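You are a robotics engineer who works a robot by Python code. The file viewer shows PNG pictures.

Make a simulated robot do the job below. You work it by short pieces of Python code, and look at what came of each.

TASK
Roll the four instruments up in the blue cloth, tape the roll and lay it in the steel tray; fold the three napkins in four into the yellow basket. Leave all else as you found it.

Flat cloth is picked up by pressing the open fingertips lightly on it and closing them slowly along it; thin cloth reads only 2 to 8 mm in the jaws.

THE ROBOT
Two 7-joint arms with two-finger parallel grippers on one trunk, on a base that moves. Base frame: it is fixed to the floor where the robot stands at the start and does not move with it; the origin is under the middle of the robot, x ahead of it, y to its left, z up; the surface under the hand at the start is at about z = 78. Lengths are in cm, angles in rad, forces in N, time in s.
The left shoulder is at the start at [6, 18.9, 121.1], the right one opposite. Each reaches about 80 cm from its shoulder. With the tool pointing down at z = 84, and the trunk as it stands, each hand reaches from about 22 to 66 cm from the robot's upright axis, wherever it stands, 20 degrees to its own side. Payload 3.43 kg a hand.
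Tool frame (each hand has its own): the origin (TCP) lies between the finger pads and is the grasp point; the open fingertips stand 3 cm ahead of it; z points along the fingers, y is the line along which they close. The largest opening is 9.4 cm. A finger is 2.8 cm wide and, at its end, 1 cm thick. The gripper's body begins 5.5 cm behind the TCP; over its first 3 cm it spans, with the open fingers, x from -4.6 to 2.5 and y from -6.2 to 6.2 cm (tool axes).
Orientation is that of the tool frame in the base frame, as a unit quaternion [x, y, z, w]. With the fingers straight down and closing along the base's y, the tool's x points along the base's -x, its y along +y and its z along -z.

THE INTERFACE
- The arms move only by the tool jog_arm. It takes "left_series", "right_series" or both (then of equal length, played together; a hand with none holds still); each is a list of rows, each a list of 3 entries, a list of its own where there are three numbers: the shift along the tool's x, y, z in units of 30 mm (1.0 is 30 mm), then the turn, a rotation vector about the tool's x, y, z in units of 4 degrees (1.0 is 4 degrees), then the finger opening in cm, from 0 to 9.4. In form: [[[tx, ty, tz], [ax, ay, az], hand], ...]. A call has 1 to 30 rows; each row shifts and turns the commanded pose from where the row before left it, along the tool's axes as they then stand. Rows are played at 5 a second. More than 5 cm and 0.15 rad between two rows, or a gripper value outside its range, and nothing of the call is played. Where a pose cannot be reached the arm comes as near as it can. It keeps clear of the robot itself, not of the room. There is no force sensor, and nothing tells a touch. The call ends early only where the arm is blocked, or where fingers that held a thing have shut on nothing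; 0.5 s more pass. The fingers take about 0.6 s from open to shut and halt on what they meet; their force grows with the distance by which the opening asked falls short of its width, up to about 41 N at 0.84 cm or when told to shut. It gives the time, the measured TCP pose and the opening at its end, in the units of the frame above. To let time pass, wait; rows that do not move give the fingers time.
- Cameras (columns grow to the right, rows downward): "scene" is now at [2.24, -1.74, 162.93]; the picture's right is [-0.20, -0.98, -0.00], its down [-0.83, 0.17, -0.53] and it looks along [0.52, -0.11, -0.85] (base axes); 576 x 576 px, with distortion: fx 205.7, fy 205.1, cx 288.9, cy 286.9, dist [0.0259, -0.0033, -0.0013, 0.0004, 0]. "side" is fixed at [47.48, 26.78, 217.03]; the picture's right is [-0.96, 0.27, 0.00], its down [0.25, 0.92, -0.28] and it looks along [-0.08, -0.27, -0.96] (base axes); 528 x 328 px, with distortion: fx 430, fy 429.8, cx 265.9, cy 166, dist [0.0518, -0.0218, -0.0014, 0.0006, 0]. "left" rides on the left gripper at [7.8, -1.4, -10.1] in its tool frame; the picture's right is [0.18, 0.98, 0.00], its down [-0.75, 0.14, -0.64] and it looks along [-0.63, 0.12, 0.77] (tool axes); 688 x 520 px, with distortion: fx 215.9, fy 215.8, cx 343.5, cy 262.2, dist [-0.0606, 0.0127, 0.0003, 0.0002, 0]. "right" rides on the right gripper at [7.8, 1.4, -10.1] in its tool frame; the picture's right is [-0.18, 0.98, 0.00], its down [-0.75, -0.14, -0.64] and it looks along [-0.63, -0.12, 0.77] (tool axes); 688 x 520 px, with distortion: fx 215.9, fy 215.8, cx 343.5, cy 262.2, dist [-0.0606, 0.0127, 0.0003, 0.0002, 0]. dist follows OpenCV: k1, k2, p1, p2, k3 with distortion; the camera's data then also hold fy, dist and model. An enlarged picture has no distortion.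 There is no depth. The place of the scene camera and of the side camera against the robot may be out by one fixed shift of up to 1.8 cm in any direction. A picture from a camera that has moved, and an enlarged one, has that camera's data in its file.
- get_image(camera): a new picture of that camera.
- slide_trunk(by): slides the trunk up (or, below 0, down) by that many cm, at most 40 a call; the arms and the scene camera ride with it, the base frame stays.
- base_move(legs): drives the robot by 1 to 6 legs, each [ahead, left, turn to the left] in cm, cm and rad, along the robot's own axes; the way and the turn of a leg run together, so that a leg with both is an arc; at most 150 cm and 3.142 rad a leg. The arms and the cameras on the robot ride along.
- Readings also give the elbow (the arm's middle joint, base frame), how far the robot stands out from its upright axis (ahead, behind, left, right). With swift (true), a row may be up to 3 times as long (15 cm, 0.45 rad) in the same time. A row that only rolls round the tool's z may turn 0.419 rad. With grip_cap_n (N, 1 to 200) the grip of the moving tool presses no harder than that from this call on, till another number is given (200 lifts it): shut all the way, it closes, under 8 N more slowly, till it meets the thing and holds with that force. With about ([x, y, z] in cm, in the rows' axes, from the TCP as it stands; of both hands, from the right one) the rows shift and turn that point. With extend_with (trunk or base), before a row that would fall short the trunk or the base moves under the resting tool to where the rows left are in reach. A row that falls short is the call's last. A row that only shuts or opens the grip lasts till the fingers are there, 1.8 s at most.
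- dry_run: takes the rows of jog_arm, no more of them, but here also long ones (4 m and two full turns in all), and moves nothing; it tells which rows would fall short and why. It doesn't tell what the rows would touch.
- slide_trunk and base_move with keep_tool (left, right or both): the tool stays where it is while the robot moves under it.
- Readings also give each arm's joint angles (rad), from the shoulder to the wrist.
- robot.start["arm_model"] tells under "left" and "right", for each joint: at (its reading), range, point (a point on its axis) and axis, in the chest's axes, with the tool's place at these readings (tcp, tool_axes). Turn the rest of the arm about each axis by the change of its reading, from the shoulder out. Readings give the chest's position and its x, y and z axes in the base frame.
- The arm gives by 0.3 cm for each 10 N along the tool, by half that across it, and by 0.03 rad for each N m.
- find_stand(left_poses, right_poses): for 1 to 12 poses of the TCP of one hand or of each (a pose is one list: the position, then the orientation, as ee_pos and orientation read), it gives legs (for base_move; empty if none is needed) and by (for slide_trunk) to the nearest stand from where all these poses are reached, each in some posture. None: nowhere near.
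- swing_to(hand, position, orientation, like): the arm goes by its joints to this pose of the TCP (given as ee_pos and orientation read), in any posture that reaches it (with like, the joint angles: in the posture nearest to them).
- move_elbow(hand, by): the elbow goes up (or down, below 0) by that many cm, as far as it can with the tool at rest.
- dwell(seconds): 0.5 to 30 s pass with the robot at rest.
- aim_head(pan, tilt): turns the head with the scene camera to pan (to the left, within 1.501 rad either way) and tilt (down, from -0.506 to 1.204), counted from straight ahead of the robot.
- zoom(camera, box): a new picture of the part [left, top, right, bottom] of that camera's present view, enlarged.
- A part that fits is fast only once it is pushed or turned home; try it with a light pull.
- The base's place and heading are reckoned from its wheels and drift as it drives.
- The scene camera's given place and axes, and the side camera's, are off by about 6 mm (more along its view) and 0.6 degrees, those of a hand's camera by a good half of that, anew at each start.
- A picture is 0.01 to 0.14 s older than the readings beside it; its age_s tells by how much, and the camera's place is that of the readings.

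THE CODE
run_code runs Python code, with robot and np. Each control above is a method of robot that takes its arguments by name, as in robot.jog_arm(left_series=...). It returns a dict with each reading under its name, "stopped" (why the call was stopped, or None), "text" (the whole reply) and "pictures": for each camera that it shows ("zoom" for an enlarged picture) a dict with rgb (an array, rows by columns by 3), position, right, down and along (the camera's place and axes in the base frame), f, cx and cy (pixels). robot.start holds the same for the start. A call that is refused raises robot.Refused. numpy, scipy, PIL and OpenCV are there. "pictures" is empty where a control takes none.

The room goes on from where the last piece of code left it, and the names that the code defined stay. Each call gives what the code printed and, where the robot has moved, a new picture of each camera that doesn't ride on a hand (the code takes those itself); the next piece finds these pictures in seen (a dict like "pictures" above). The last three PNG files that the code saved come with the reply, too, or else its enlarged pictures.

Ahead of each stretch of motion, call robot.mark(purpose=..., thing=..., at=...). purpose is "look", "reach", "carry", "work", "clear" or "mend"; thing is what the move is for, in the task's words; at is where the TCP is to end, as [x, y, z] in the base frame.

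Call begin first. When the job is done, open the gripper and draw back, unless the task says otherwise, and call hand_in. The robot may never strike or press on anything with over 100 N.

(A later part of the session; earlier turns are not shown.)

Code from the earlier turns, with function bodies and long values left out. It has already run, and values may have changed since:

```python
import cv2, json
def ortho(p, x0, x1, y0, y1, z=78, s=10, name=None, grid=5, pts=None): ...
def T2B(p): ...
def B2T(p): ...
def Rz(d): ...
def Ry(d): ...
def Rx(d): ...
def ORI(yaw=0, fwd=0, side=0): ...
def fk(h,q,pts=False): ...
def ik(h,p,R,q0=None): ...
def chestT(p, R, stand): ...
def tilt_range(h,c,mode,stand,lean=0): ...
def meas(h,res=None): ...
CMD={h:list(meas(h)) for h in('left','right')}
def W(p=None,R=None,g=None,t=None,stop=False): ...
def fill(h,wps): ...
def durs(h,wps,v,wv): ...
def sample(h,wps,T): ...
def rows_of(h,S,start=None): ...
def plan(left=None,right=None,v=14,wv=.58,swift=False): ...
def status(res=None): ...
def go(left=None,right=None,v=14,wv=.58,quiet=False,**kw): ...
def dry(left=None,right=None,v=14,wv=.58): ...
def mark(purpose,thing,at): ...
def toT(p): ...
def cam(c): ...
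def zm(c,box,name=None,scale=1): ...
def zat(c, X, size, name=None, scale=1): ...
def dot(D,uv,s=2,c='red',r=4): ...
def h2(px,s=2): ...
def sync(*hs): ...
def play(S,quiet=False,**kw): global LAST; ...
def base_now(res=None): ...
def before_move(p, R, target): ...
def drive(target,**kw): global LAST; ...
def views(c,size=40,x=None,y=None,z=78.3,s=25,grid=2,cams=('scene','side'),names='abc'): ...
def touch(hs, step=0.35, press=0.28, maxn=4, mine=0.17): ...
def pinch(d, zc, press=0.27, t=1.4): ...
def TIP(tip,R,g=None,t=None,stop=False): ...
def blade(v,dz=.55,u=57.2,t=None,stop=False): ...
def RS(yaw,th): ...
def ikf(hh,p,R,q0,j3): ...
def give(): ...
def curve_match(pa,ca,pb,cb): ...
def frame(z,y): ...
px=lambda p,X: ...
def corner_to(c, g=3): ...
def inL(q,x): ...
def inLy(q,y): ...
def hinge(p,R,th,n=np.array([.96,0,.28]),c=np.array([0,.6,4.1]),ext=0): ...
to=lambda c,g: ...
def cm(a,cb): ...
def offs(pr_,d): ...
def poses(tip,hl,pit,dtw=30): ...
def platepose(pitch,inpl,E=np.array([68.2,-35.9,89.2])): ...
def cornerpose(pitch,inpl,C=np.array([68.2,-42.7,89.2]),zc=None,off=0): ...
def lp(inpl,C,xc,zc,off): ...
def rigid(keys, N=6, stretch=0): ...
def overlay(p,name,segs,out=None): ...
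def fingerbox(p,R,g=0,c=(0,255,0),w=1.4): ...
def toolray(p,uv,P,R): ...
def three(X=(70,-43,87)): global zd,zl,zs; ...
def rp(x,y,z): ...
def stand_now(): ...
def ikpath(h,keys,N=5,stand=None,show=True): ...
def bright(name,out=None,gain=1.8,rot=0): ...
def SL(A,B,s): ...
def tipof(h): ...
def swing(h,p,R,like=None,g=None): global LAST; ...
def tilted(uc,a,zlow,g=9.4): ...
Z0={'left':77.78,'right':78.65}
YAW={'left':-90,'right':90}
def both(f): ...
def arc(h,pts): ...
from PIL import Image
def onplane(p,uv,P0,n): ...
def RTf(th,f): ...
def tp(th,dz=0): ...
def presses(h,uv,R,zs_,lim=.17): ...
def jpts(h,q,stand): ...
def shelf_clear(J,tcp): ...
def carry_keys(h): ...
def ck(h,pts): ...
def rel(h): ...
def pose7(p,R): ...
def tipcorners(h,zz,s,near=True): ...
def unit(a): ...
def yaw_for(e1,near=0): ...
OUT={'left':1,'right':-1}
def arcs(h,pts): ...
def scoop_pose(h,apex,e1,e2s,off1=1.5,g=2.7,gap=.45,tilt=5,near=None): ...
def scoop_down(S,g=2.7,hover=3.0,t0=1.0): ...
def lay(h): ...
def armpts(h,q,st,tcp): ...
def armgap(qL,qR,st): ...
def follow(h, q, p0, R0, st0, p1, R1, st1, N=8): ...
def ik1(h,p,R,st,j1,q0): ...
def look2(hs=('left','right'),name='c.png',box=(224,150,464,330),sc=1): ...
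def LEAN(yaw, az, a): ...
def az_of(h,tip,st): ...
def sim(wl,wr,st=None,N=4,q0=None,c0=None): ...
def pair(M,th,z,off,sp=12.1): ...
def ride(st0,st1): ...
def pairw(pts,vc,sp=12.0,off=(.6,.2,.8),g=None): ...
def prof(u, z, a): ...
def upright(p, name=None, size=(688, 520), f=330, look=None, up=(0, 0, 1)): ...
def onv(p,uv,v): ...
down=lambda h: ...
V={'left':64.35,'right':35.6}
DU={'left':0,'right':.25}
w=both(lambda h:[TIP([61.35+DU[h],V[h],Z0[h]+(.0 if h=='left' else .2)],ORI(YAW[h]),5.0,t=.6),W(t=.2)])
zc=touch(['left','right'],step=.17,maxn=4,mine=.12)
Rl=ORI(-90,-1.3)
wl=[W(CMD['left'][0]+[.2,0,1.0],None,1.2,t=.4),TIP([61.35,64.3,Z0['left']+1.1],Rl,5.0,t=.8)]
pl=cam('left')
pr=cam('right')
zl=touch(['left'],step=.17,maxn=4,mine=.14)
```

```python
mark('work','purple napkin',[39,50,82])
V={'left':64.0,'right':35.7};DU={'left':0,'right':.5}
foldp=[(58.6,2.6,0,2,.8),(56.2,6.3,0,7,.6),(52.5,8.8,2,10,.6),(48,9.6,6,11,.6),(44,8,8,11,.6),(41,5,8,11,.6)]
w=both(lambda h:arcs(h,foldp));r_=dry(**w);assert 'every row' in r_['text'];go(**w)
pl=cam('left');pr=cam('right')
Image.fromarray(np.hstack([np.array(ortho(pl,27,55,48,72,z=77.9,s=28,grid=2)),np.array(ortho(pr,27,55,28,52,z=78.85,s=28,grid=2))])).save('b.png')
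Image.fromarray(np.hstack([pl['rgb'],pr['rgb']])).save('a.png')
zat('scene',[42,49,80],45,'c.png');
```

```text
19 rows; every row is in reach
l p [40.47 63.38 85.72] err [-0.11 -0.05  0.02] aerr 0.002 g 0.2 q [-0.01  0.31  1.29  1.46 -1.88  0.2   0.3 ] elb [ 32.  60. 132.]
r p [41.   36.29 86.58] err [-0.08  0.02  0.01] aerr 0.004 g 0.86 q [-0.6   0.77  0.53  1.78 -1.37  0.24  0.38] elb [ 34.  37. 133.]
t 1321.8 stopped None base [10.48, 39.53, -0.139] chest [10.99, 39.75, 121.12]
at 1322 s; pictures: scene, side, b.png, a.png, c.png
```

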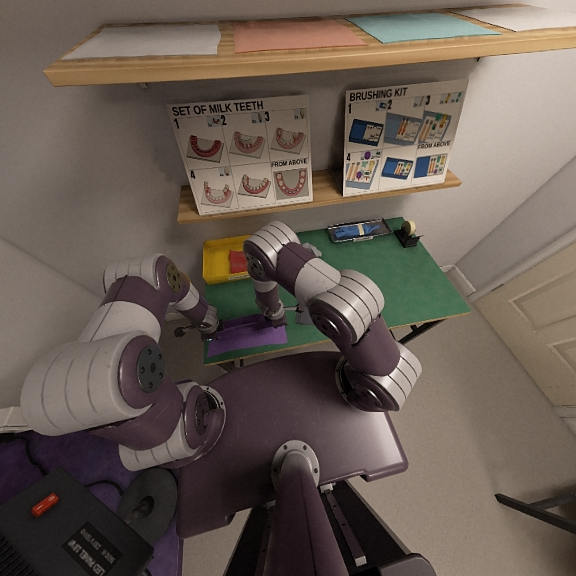

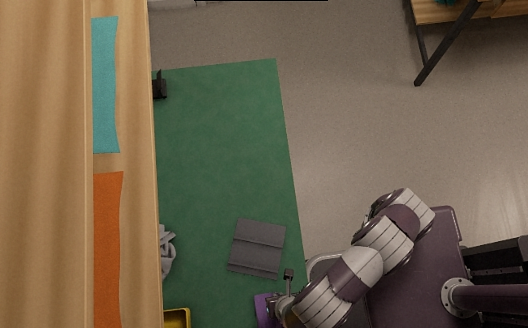

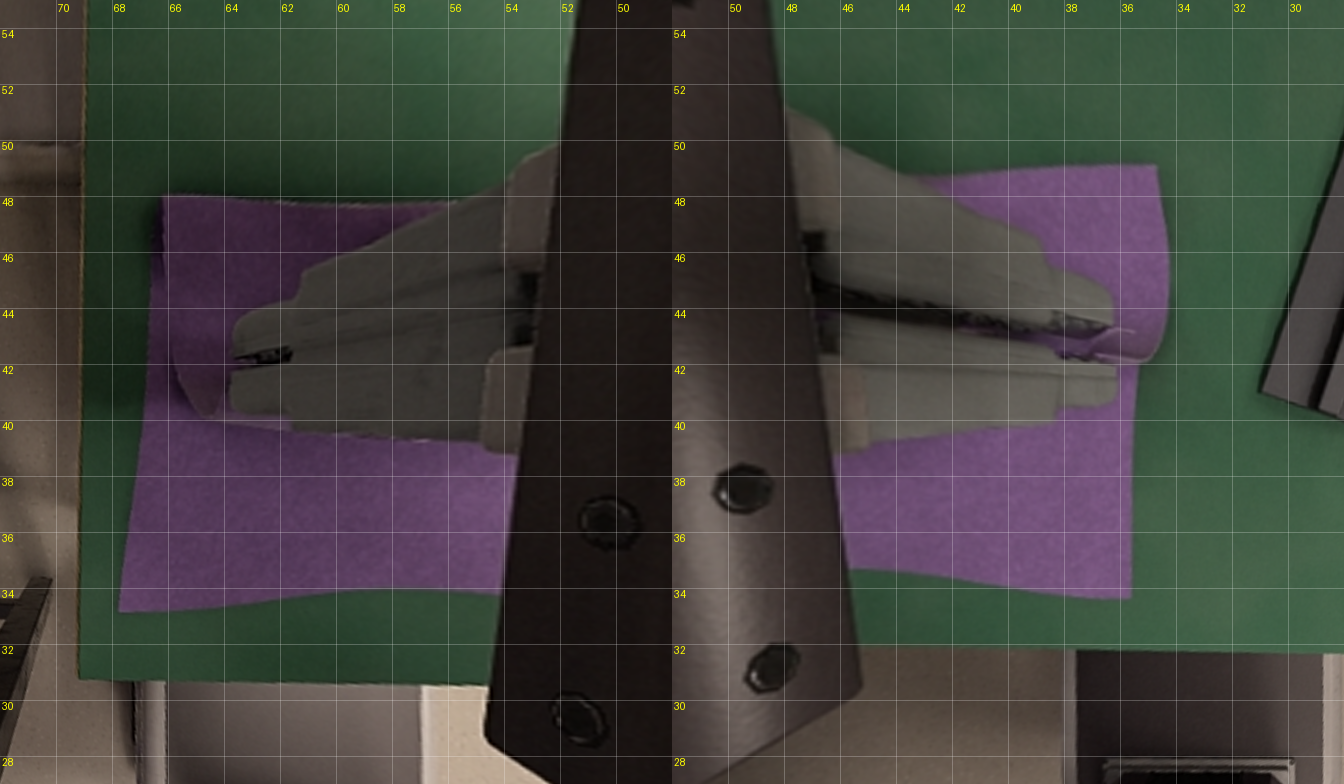

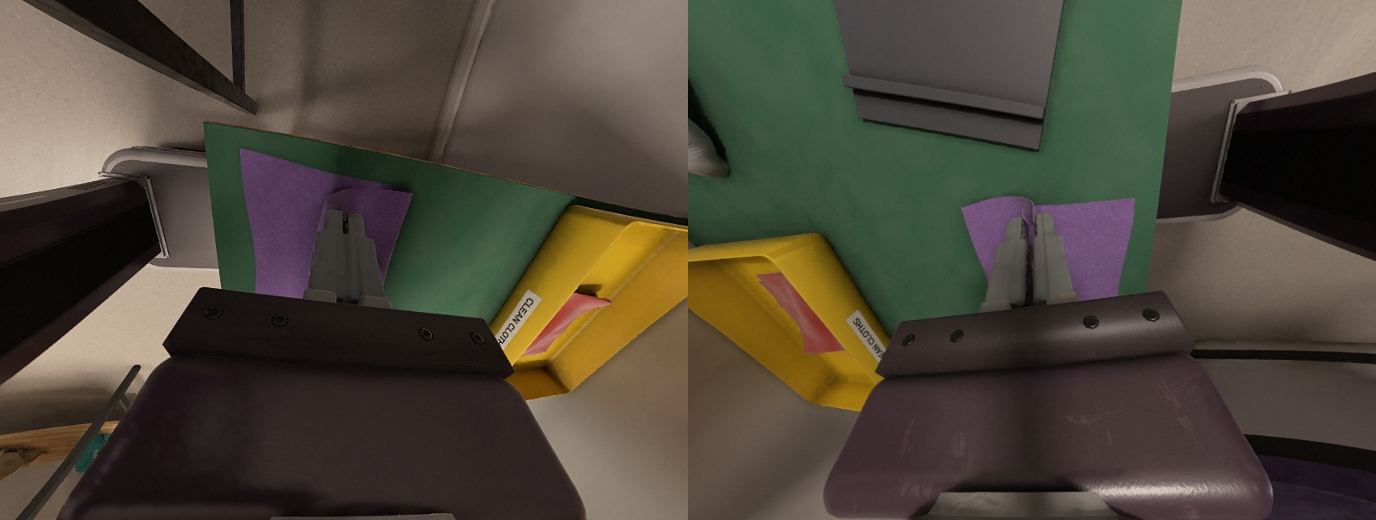

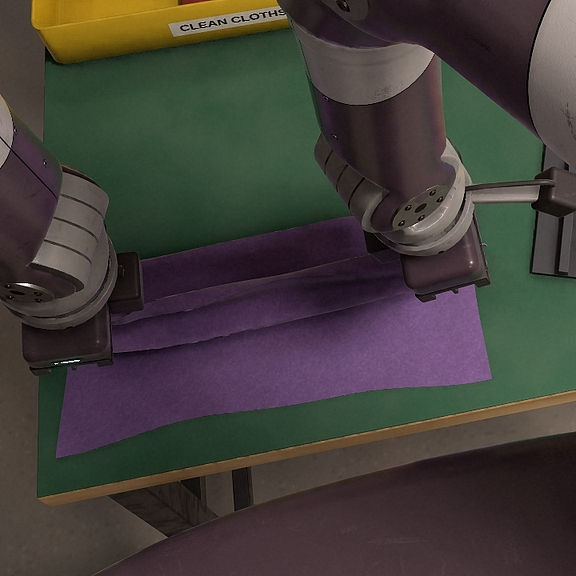

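```python
V={'left':64.5,'right':36.3};DU={'left':0,'right':.7}
foldp=[(45,8.6,6,11,.6),(50.2,10.3,3,10,.8)]
w=both(lambda h:arcs(h,foldp));r_=dry(**w);assert 'every row' in r_['text'];go(**w,quiet=True)
V={'left':64.8,'right':36.6}
w=both(lambda h:arcs(h,[(47,7.8,6,11,.7),(43.5,4.1,7,11,.7)]));r_=dry(**w);assert 'every row' in r_['text'];go(**w)
pl=cam('left');pr=cam('right')
Image.fromarray(np.hstack([np.array(ortho(pl,27,55,48,72,z=77.9,s=28,grid=2)),np.array(ortho(pr,27,55,28,52,z=78.85,s=28,grid=2))])).save('b.png')
look2(name='a.png',box=(214,120,474,315))
zat('scene',[42,49,80],45,'c.png');
```

```text
7 rows; every row is in reach
8 rows; every row is in reach
l p [43.01 64.14 84.85] err [-0.12 -0.09  0.05] aerr 0.006 g 0.2 q [ 0.02  0.58  0.92  1.61 -2.06  0.22  0.46] elb [ 36.  60. 132.]
r p [43.67 37.24 85.72] err [-0.17  0.07  0.05] aerr 0.002 g 0.86 q [-0.57  0.96  0.26  1.82 -1.15  0.25  0.13] elb [ 36.  38. 132.]
t 1326.0 stopped None base [10.48, 39.53, -0.139] chest [11.03, 39.75, 120.87]
at 1326 s; pictures: scene, side, b.png, a.png, c.png
```

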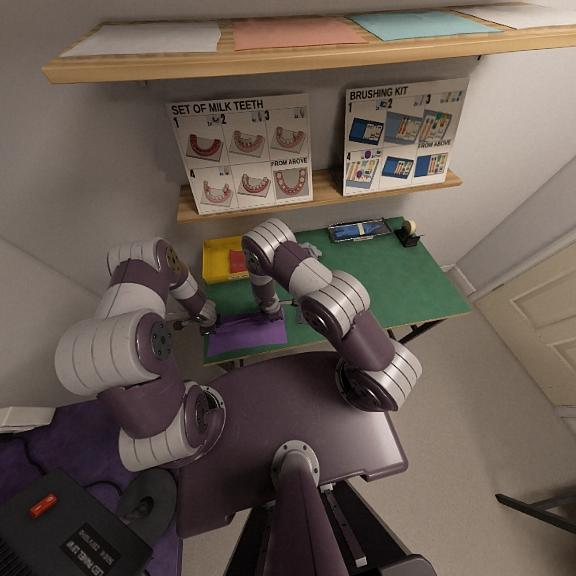

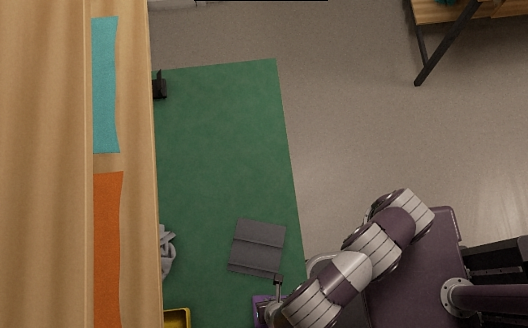

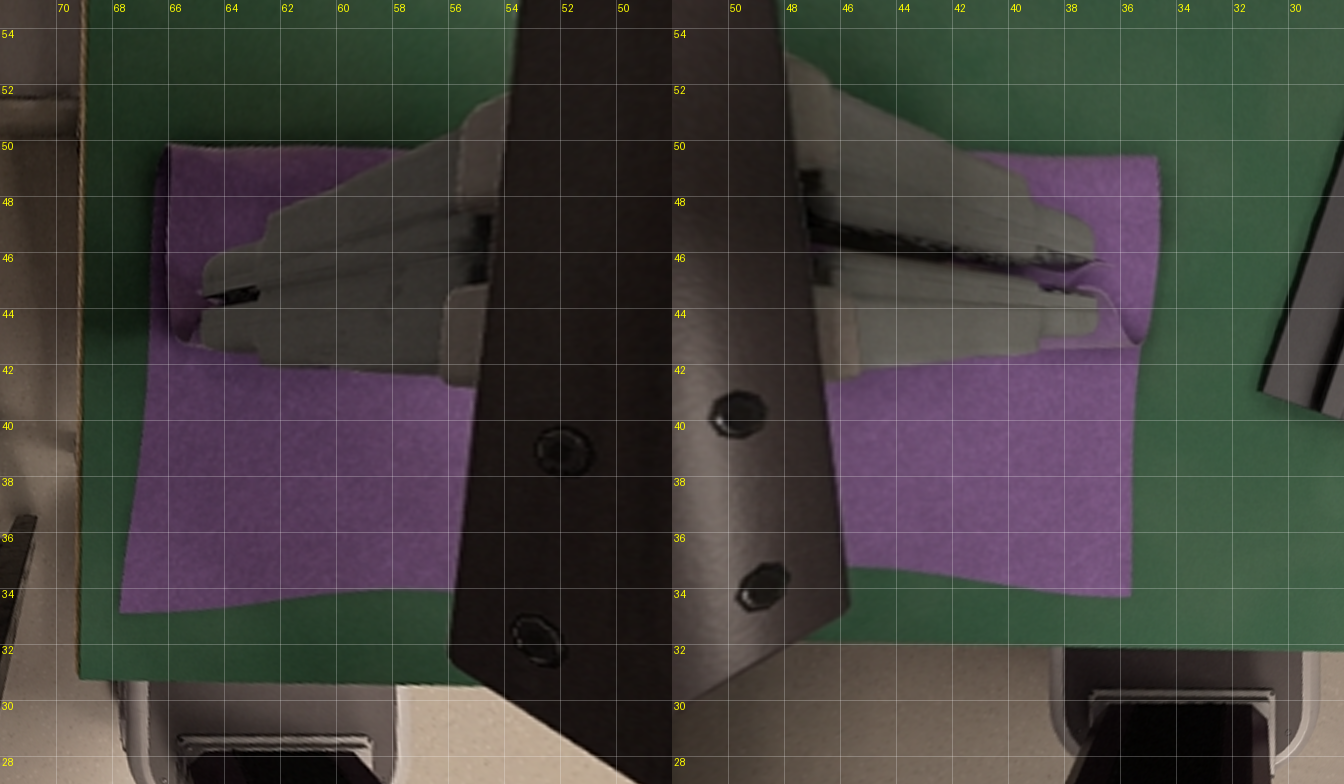

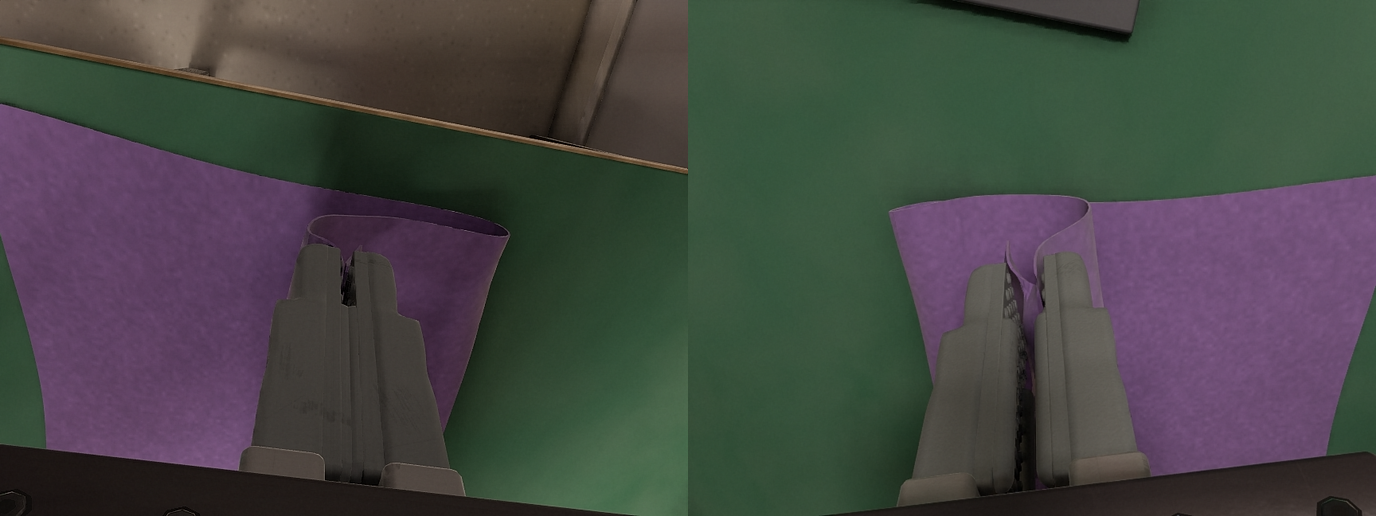

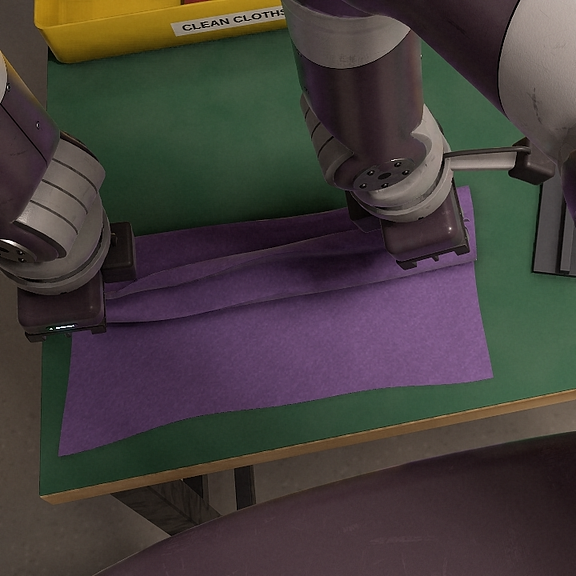

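```python
V={'left':65.2,'right':36.8};DU={'left':0,'right':-2.0}
def lay(h):
    w=arcs(h,[(41.5,2.3,4,11,.6),(40.0,1.0,0,11,.6)]);w[-1]['stop']=True
    a=arcs(h,[(38.6,1.0,-2,11,.6),(37.2,1.0,-3,11,.6)])
    for x in a: x['g']=3.0
    return w+a
w=both(lay);r_=dry(**w);assert 'every row' in r_['text'];go(**w)
pl=cam('left');pr=cam('right')
Image.fromarray(np.hstack([np.array(ortho(pl,29,53,50,72,z=77.9,s=30,grid=1)),np.array(ortho(pr,29,53,30,52,z=78.85,s=30,grid=1))])).save('b.png')
look2(name='a.png',box=(214,120,474,315))
zat('scene',[42,50,80],42,'c.png');
```

```text
12 rows; every row is in reach
l p [37.33 64.52 81.81] err [-0.03 -0.11  0.09] aerr 0.005 g 3.0 q [ 0.03  0.75  0.82  1.69 -1.94  0.21  0.35] elb [ 38.  61. 129.]
r p [35.25 37.48 82.66] err [-0.1   0.11  0.07] aerr 0.007 g 2.94 q [-0.66  1.08  0.19  1.96 -1.03  0.14  0.14] elb [ 35.  41. 130.]
t 1328.9 stopped None base [10.48, 39.53, -0.139] chest [11.02, 39.76, 121.12]
at 1329 s; pictures: scene, side, b.png, a.png, c.png
```

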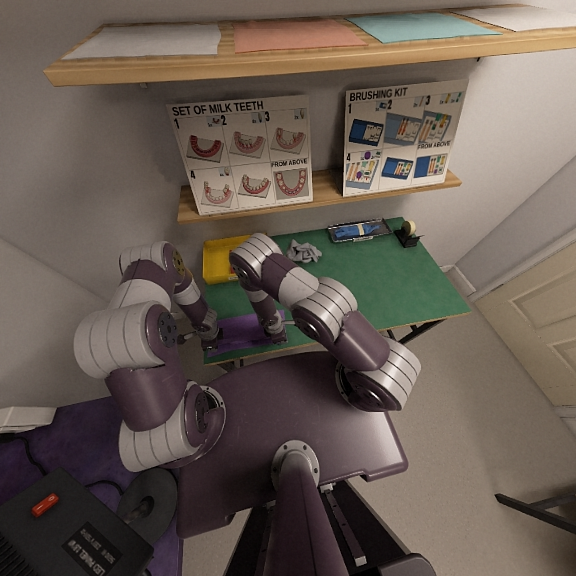

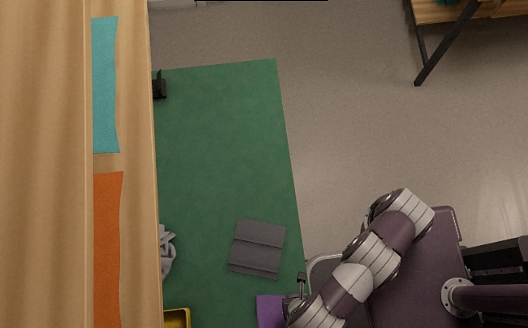

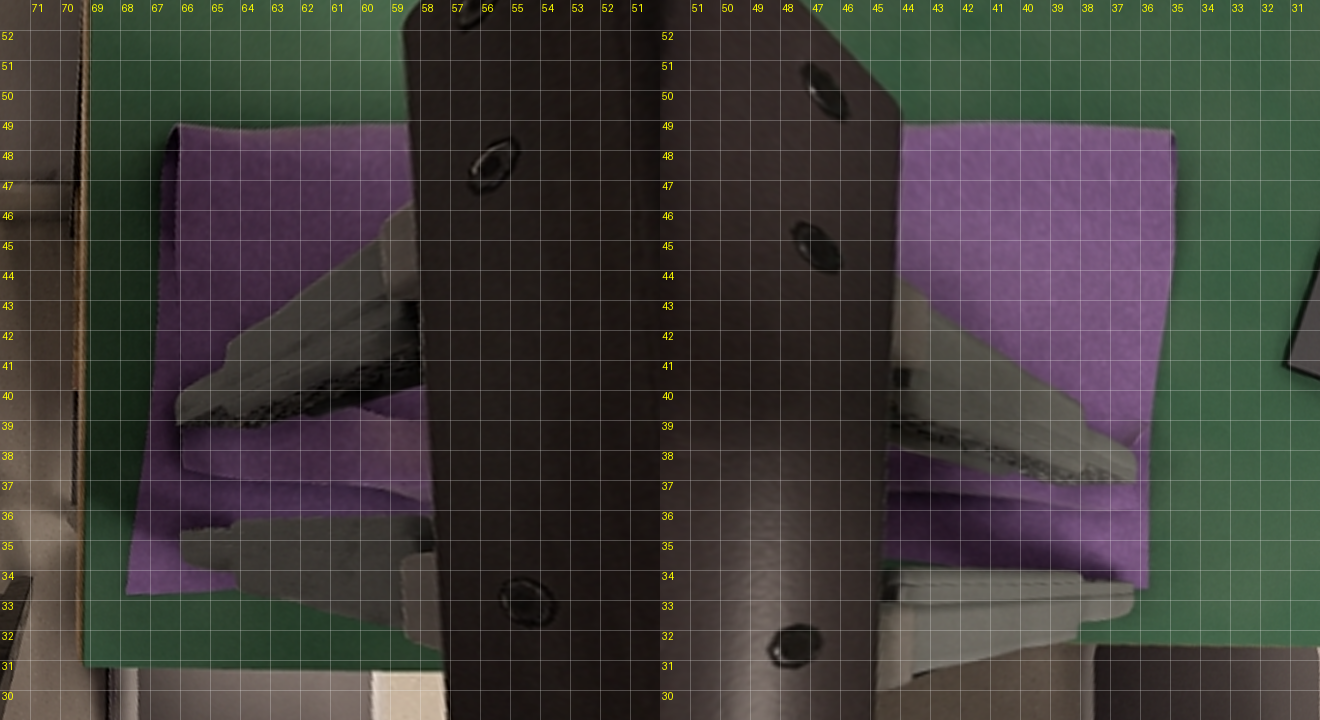

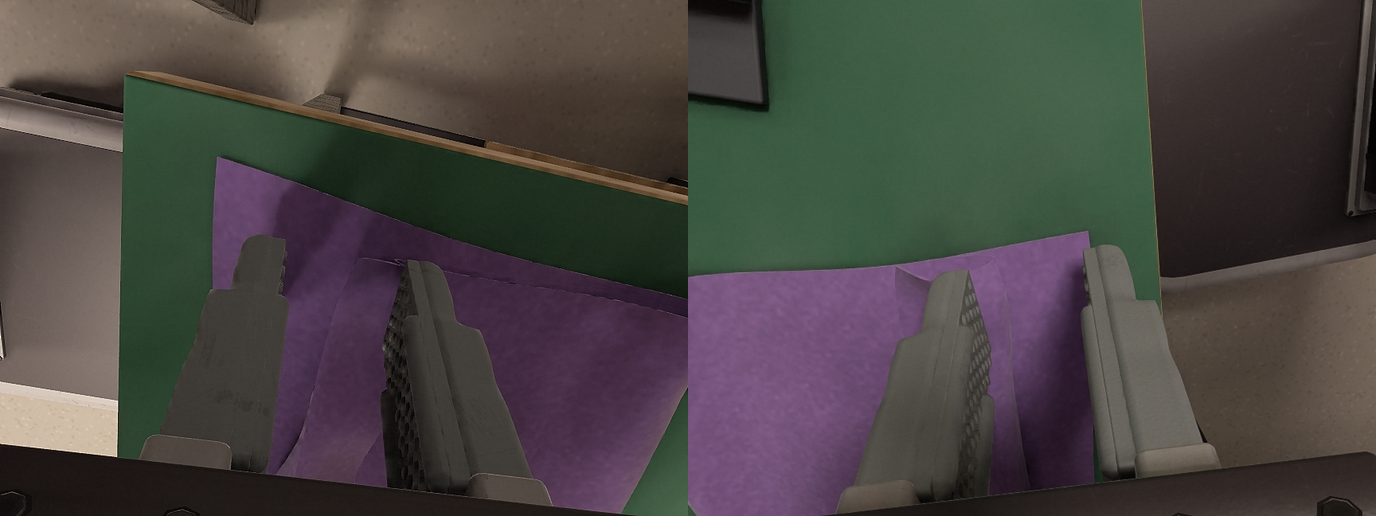

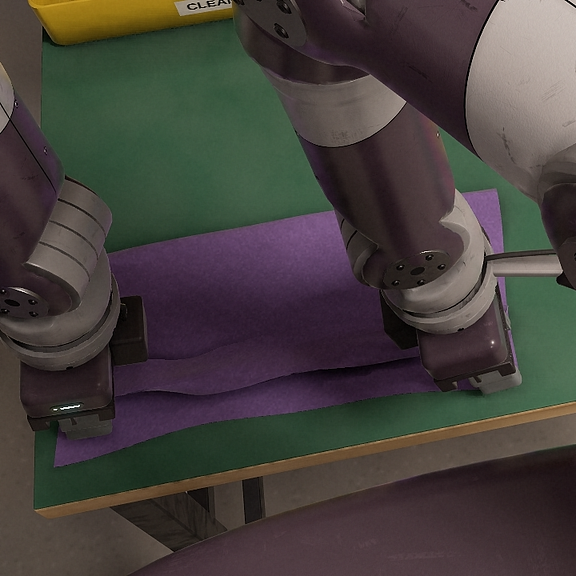

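```python
X={'left':39.0-1.5,'right':37.8-1.5}
def st(h,du,dz,t): return TIP([X[h]+du,V[h],Z0[h]+dz],ORI(YAW[h],-6,11*OUT[h]),3.0,t=t)
w=both(lambda h:[st(h,0,1.15,.5),st(h,0,.62,.5),W(t=.2)]);r_=dry(**w);assert 'every row' in r_['text'];go(**w,quiet=True)
zc=touch(['left','right'],step=.15,maxn=4,mine=.12)
look2(name='a.png',box=(214,120,474,315))
D={'left':4.5,'right':3.9}
w=both(lambda h:[W(np.r_[CMD[h][0][:2]-[D[h],0],zc[h]-.2],t=1.8),W(t=.2)]);r_=dry(**w);assert 'every row' in r_['text'];go(**w)
look2(name='b.png',box=(214,120,474,315))
zat('scene',[42,50,80],42,'c.png');
```

```text
7 rows; every row is in reach
touch {'left': 81.46, 'right': 82.08} {'left': 0.13, 'right': 0.18}
10 rows; every row is in reach
l p [33.36 64.54 81.47] err [ 0.04 -0.09  0.21] aerr 0.009 g 3.0 q [ 0.04  0.67  0.98  1.67 -1.99  0.21  0.41] elb [ 37.  61. 129.]
r p [32.76 37.52 82.05] err [0.05 0.15 0.17] aerr 0.009 g 2.97 q [-0.7   1.12  0.16  2.   -0.92  0.11  0.06] elb [ 35.  41. 129.]
t 1334.2 stopped None base [10.48, 39.53, -0.139] chest [11.01, 39.77, 121.13]
at 1334 s; pictures: scene, side, a.png, b.png, c.png
```

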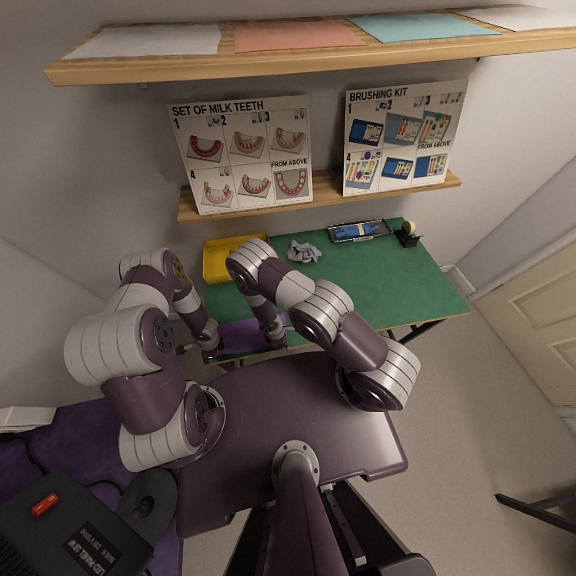

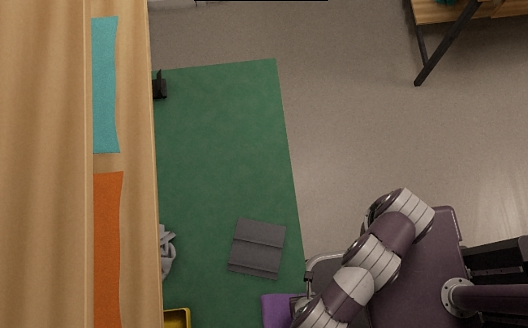

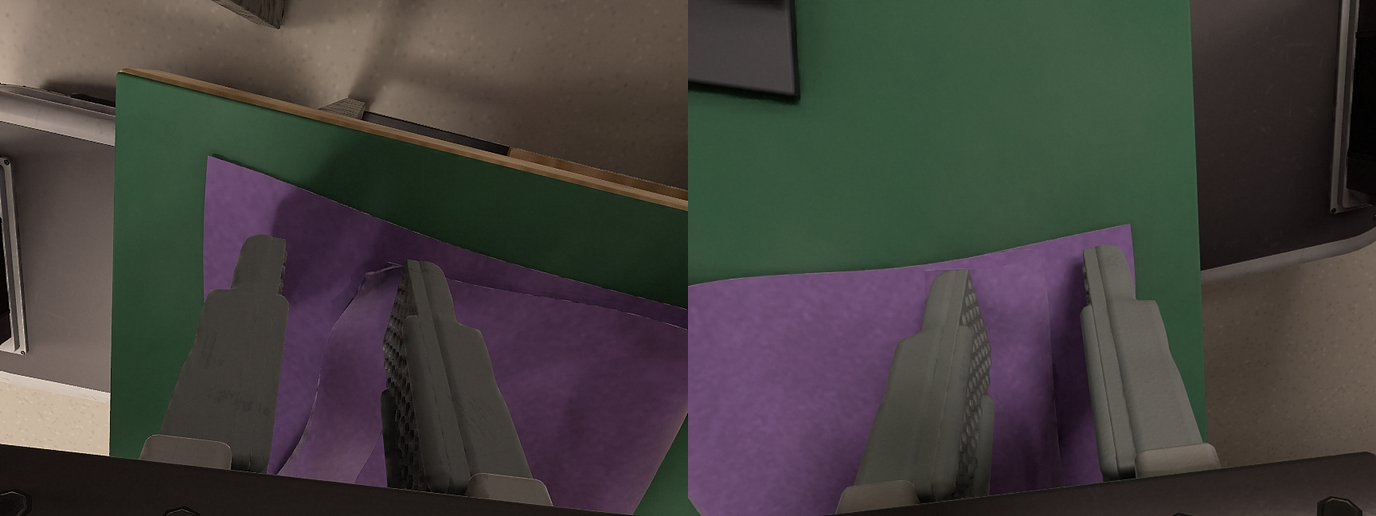

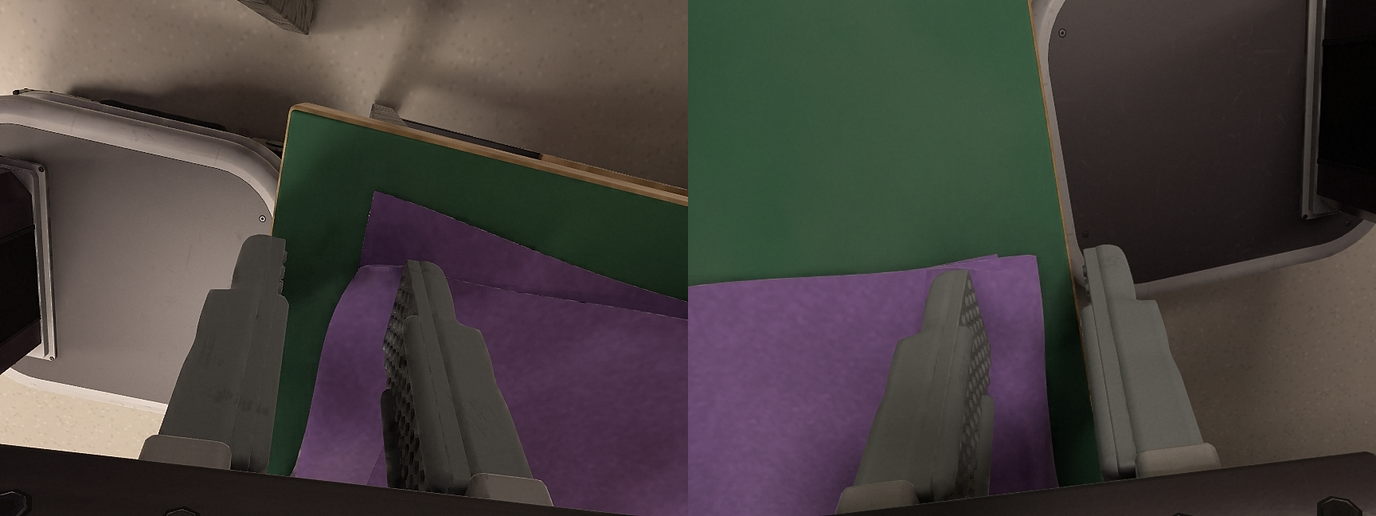

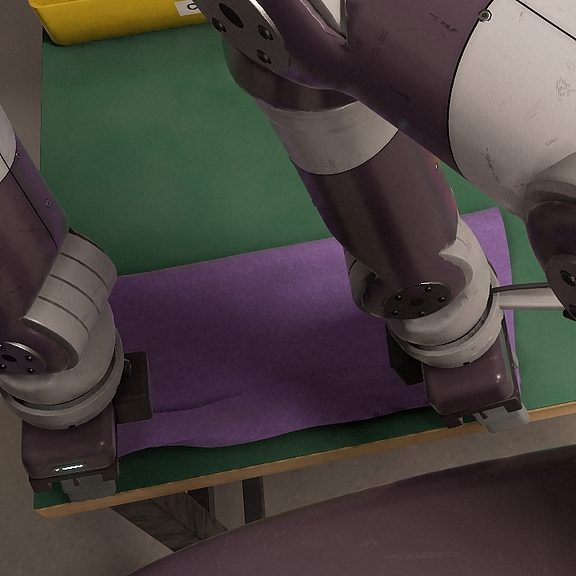

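```python
mark('mend','purple napkin',[38,65,82])
X={'left':37.6,'right':37.2}
def st(h,du,dz,t,g,pitch=0,sd=8): return TIP([X[h]+du,V[h],Z0[h]+dz],ORI(YAW[h],pitch,sd*OUT[h]),g,t=t)
w=both(lambda h:[W(CMD[h][0]+[0,0,1.6],t=.5),st(h,0,3.0,.8,4.0)]);r_=dry(**w);assert 'every row' in r_['text'];go(**w)
pl=cam('left');pr=cam('right')
def enh(im,g=2.5):
    a=np.array(im).astype(float);l=a.mean(2);d=l-cv2.GaussianBlur(l,(0,0),12);return np.clip(a*1.3+g*d[...,None]*2,0,255).astype(np.uint8)
zl_=zat('left',[36,62,78],16);zr_=zat('right',[36,39,79],16)
Image.fromarray(np.hstack([enh(zl_['rgb']),enh(zr_['rgb'])])).save('a.png')
Image.fromarray(np.hstack([enh(ortho(pl,29,53,50,72,z=78.1,s=30,grid=2),1),enh(ortho(pr,29,53,30,52,z=79.05,s=30,grid=2),1)])).save('b.png')
Image.fromarray(enh(zat('scene',[40,50,80],42)['rgb'])).resize((1152,1152),Image.LANCZOS).save('c.png')
```

```text
7 rows; every row is in reach
l p [37.56 64.76 83.86] err [-0.04 -0.03  0.11] aerr 0.007 g 4.09 q [ 0.08  0.56  0.99  1.65 -2.03  0.15  0.38] elb [ 36.  62. 131.]
r p [37.14 37.26 84.66] err [-0.06  0.04  0.04] aerr 0.006 g 4.06 q [-0.62  0.99  0.23  1.98 -1.28  0.12  0.33] elb [ 35.  39. 132.]
t 1336.4 stopped None base [10.48, 39.53, -0.139] chest [11.02, 39.77, 121.1]
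at 1336 s; pictures: scene, side, a.png, b.png, c.png
```

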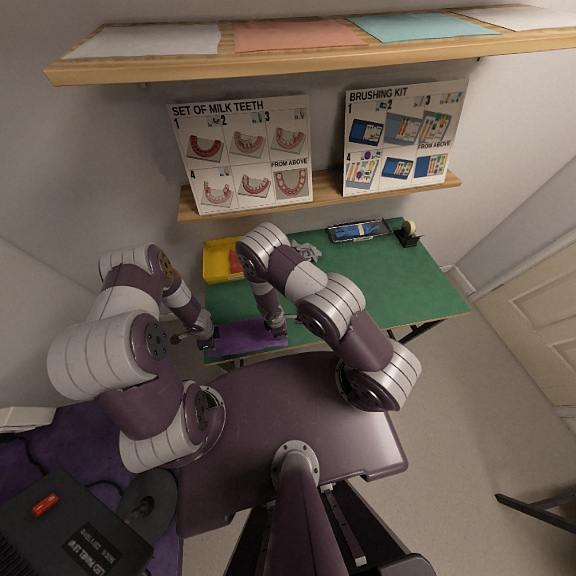

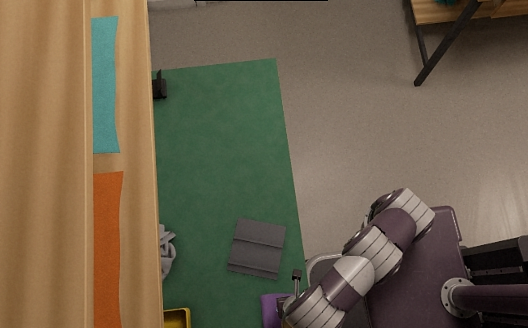

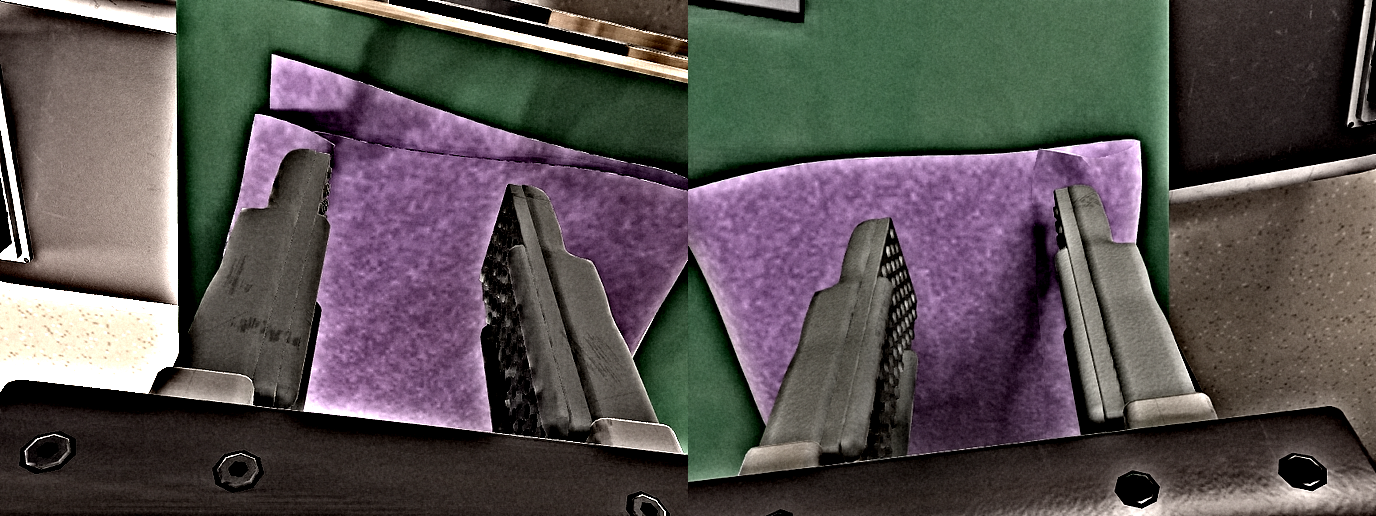

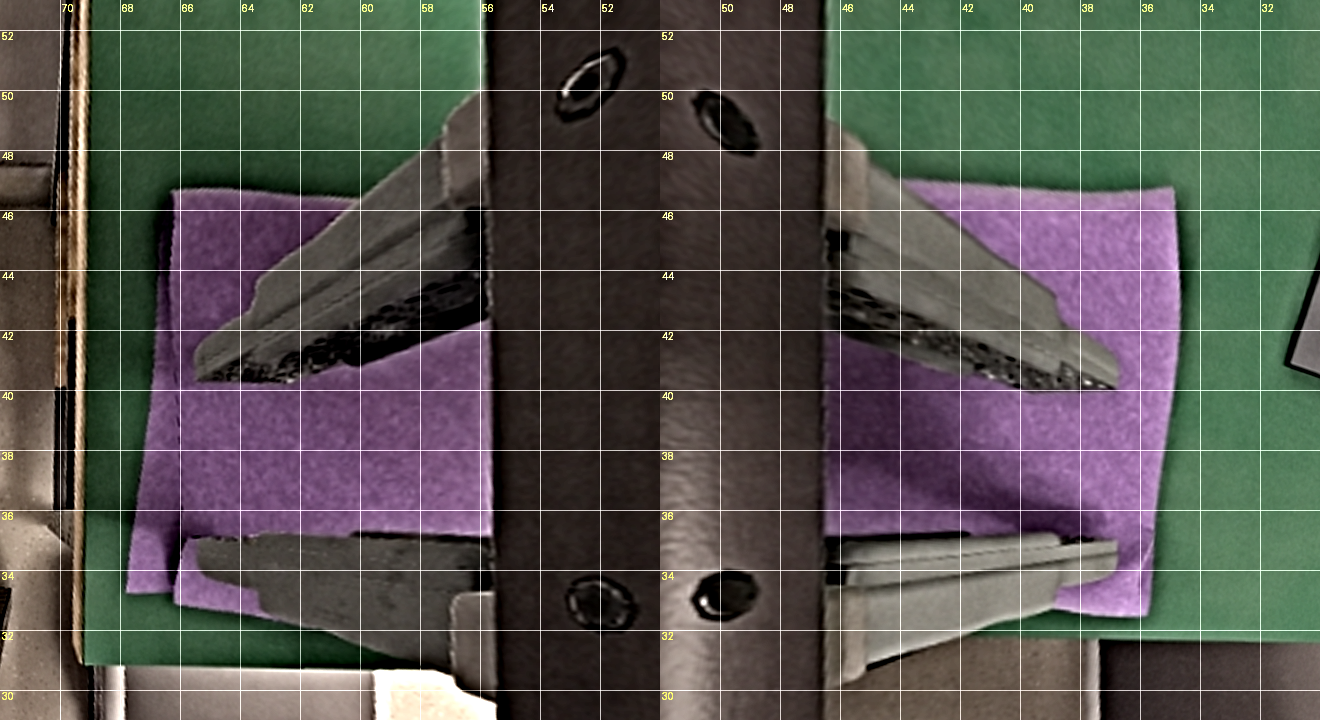

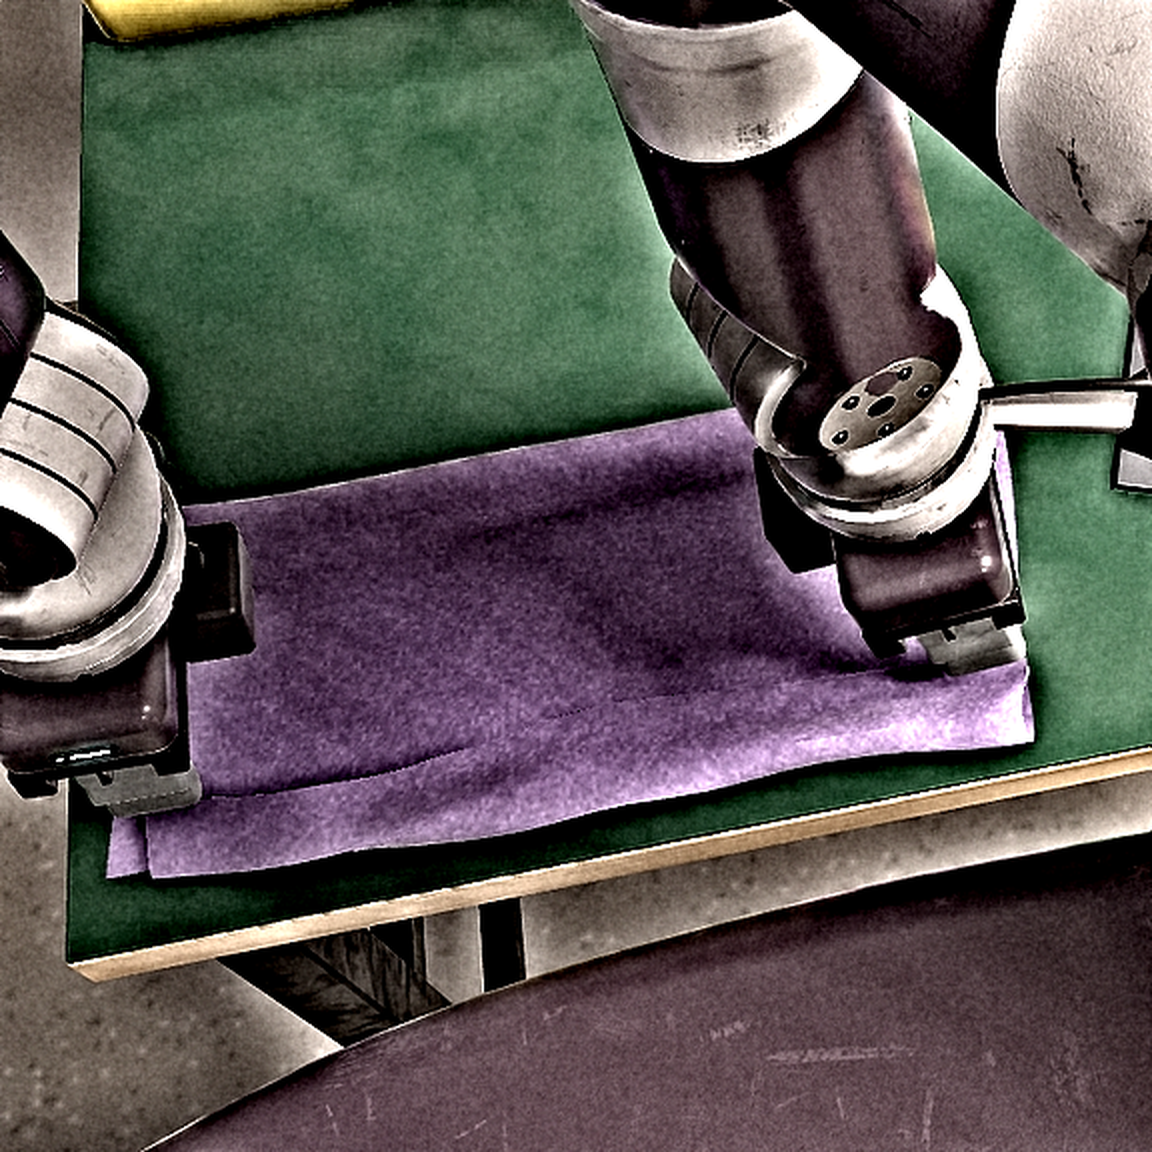

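```python
V={'left':61.8,'right':40.0};X={'left':42.2,'right':41.9}
w=both(lambda h:[st(h,0,2.0,.9,1.2,0,8),st(h,0,.42,.6,1.2,0,8),W(t=.2)]);r_=dry(**w);assert 'every row' in r_['text'];go(**w,quiet=True)
zc=touch(['left','right'],step=.17,maxn=4,mine=.1)
D={'left':5.4,'right':6.2}
w=both(lambda h:[W(np.r_[CMD[h][0][:2]+[D[h],0],zc[h]-.17],t=2.0,stop=True),W(np.r_[CMD[h][0][:2]+[D[h],0],zc[h]+2.2],t=.6)]);r_=dry(**w);assert 'every row' in r_['text'];go(**w)
pl=cam('left');pr=cam('right')
def enh(im,g=1.0):
    a=np.array(im).astype(float);l=a.mean(2);d=cv2.GaussianBlur(l,(0,0),.8)-cv2.GaussianBlur(l,(0,0),10);return np.clip(a*1.25+g*d[...,None]*1.5,0,255).astype(np.uint8)
Image.fromarray(np.hstack([enh(ortho(pl,29,53,48,72,z=78.1,s=28,grid=2),.5),enh(ortho(pr,29,53,30,54,z=79.05,s=28,grid=2),.5)])).save('b.png')
Image.fromarray(enh(zat('scene',[41,50,80],42)['rgb'])).resize((1000,1000),Image.LANCZOS).save('c.png')
```

```text
9 rows; every row is in reach
touch {'left': 81.32, 'right': 81.83} {'left': 0.15, 'right': 0.13}
13 rows; every row is in reach
l p [47.59 61.27 83.69] err [-0.01 -0.11  0.17] aerr 0.006 g 1.19 q [-0.04  1.22 -0.12  1.97 -1.    0.16 -0.54] elb [ 42.  59. 131.]
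r p [47.98 40.41 84.06] err [-0.12 -0.01  0.03] aerr 0.006 g 1.25 q [-0.53  1.32 -0.22  1.75 -0.32  0.39 -0.74] elb [ 38.  38. 129.]
t 1342.6 stopped None base [10.49, 39.53, -0.139] chest [11.08, 39.72, 121.1]
at 1343 s; pictures: scene, side, b.png, c.png
```

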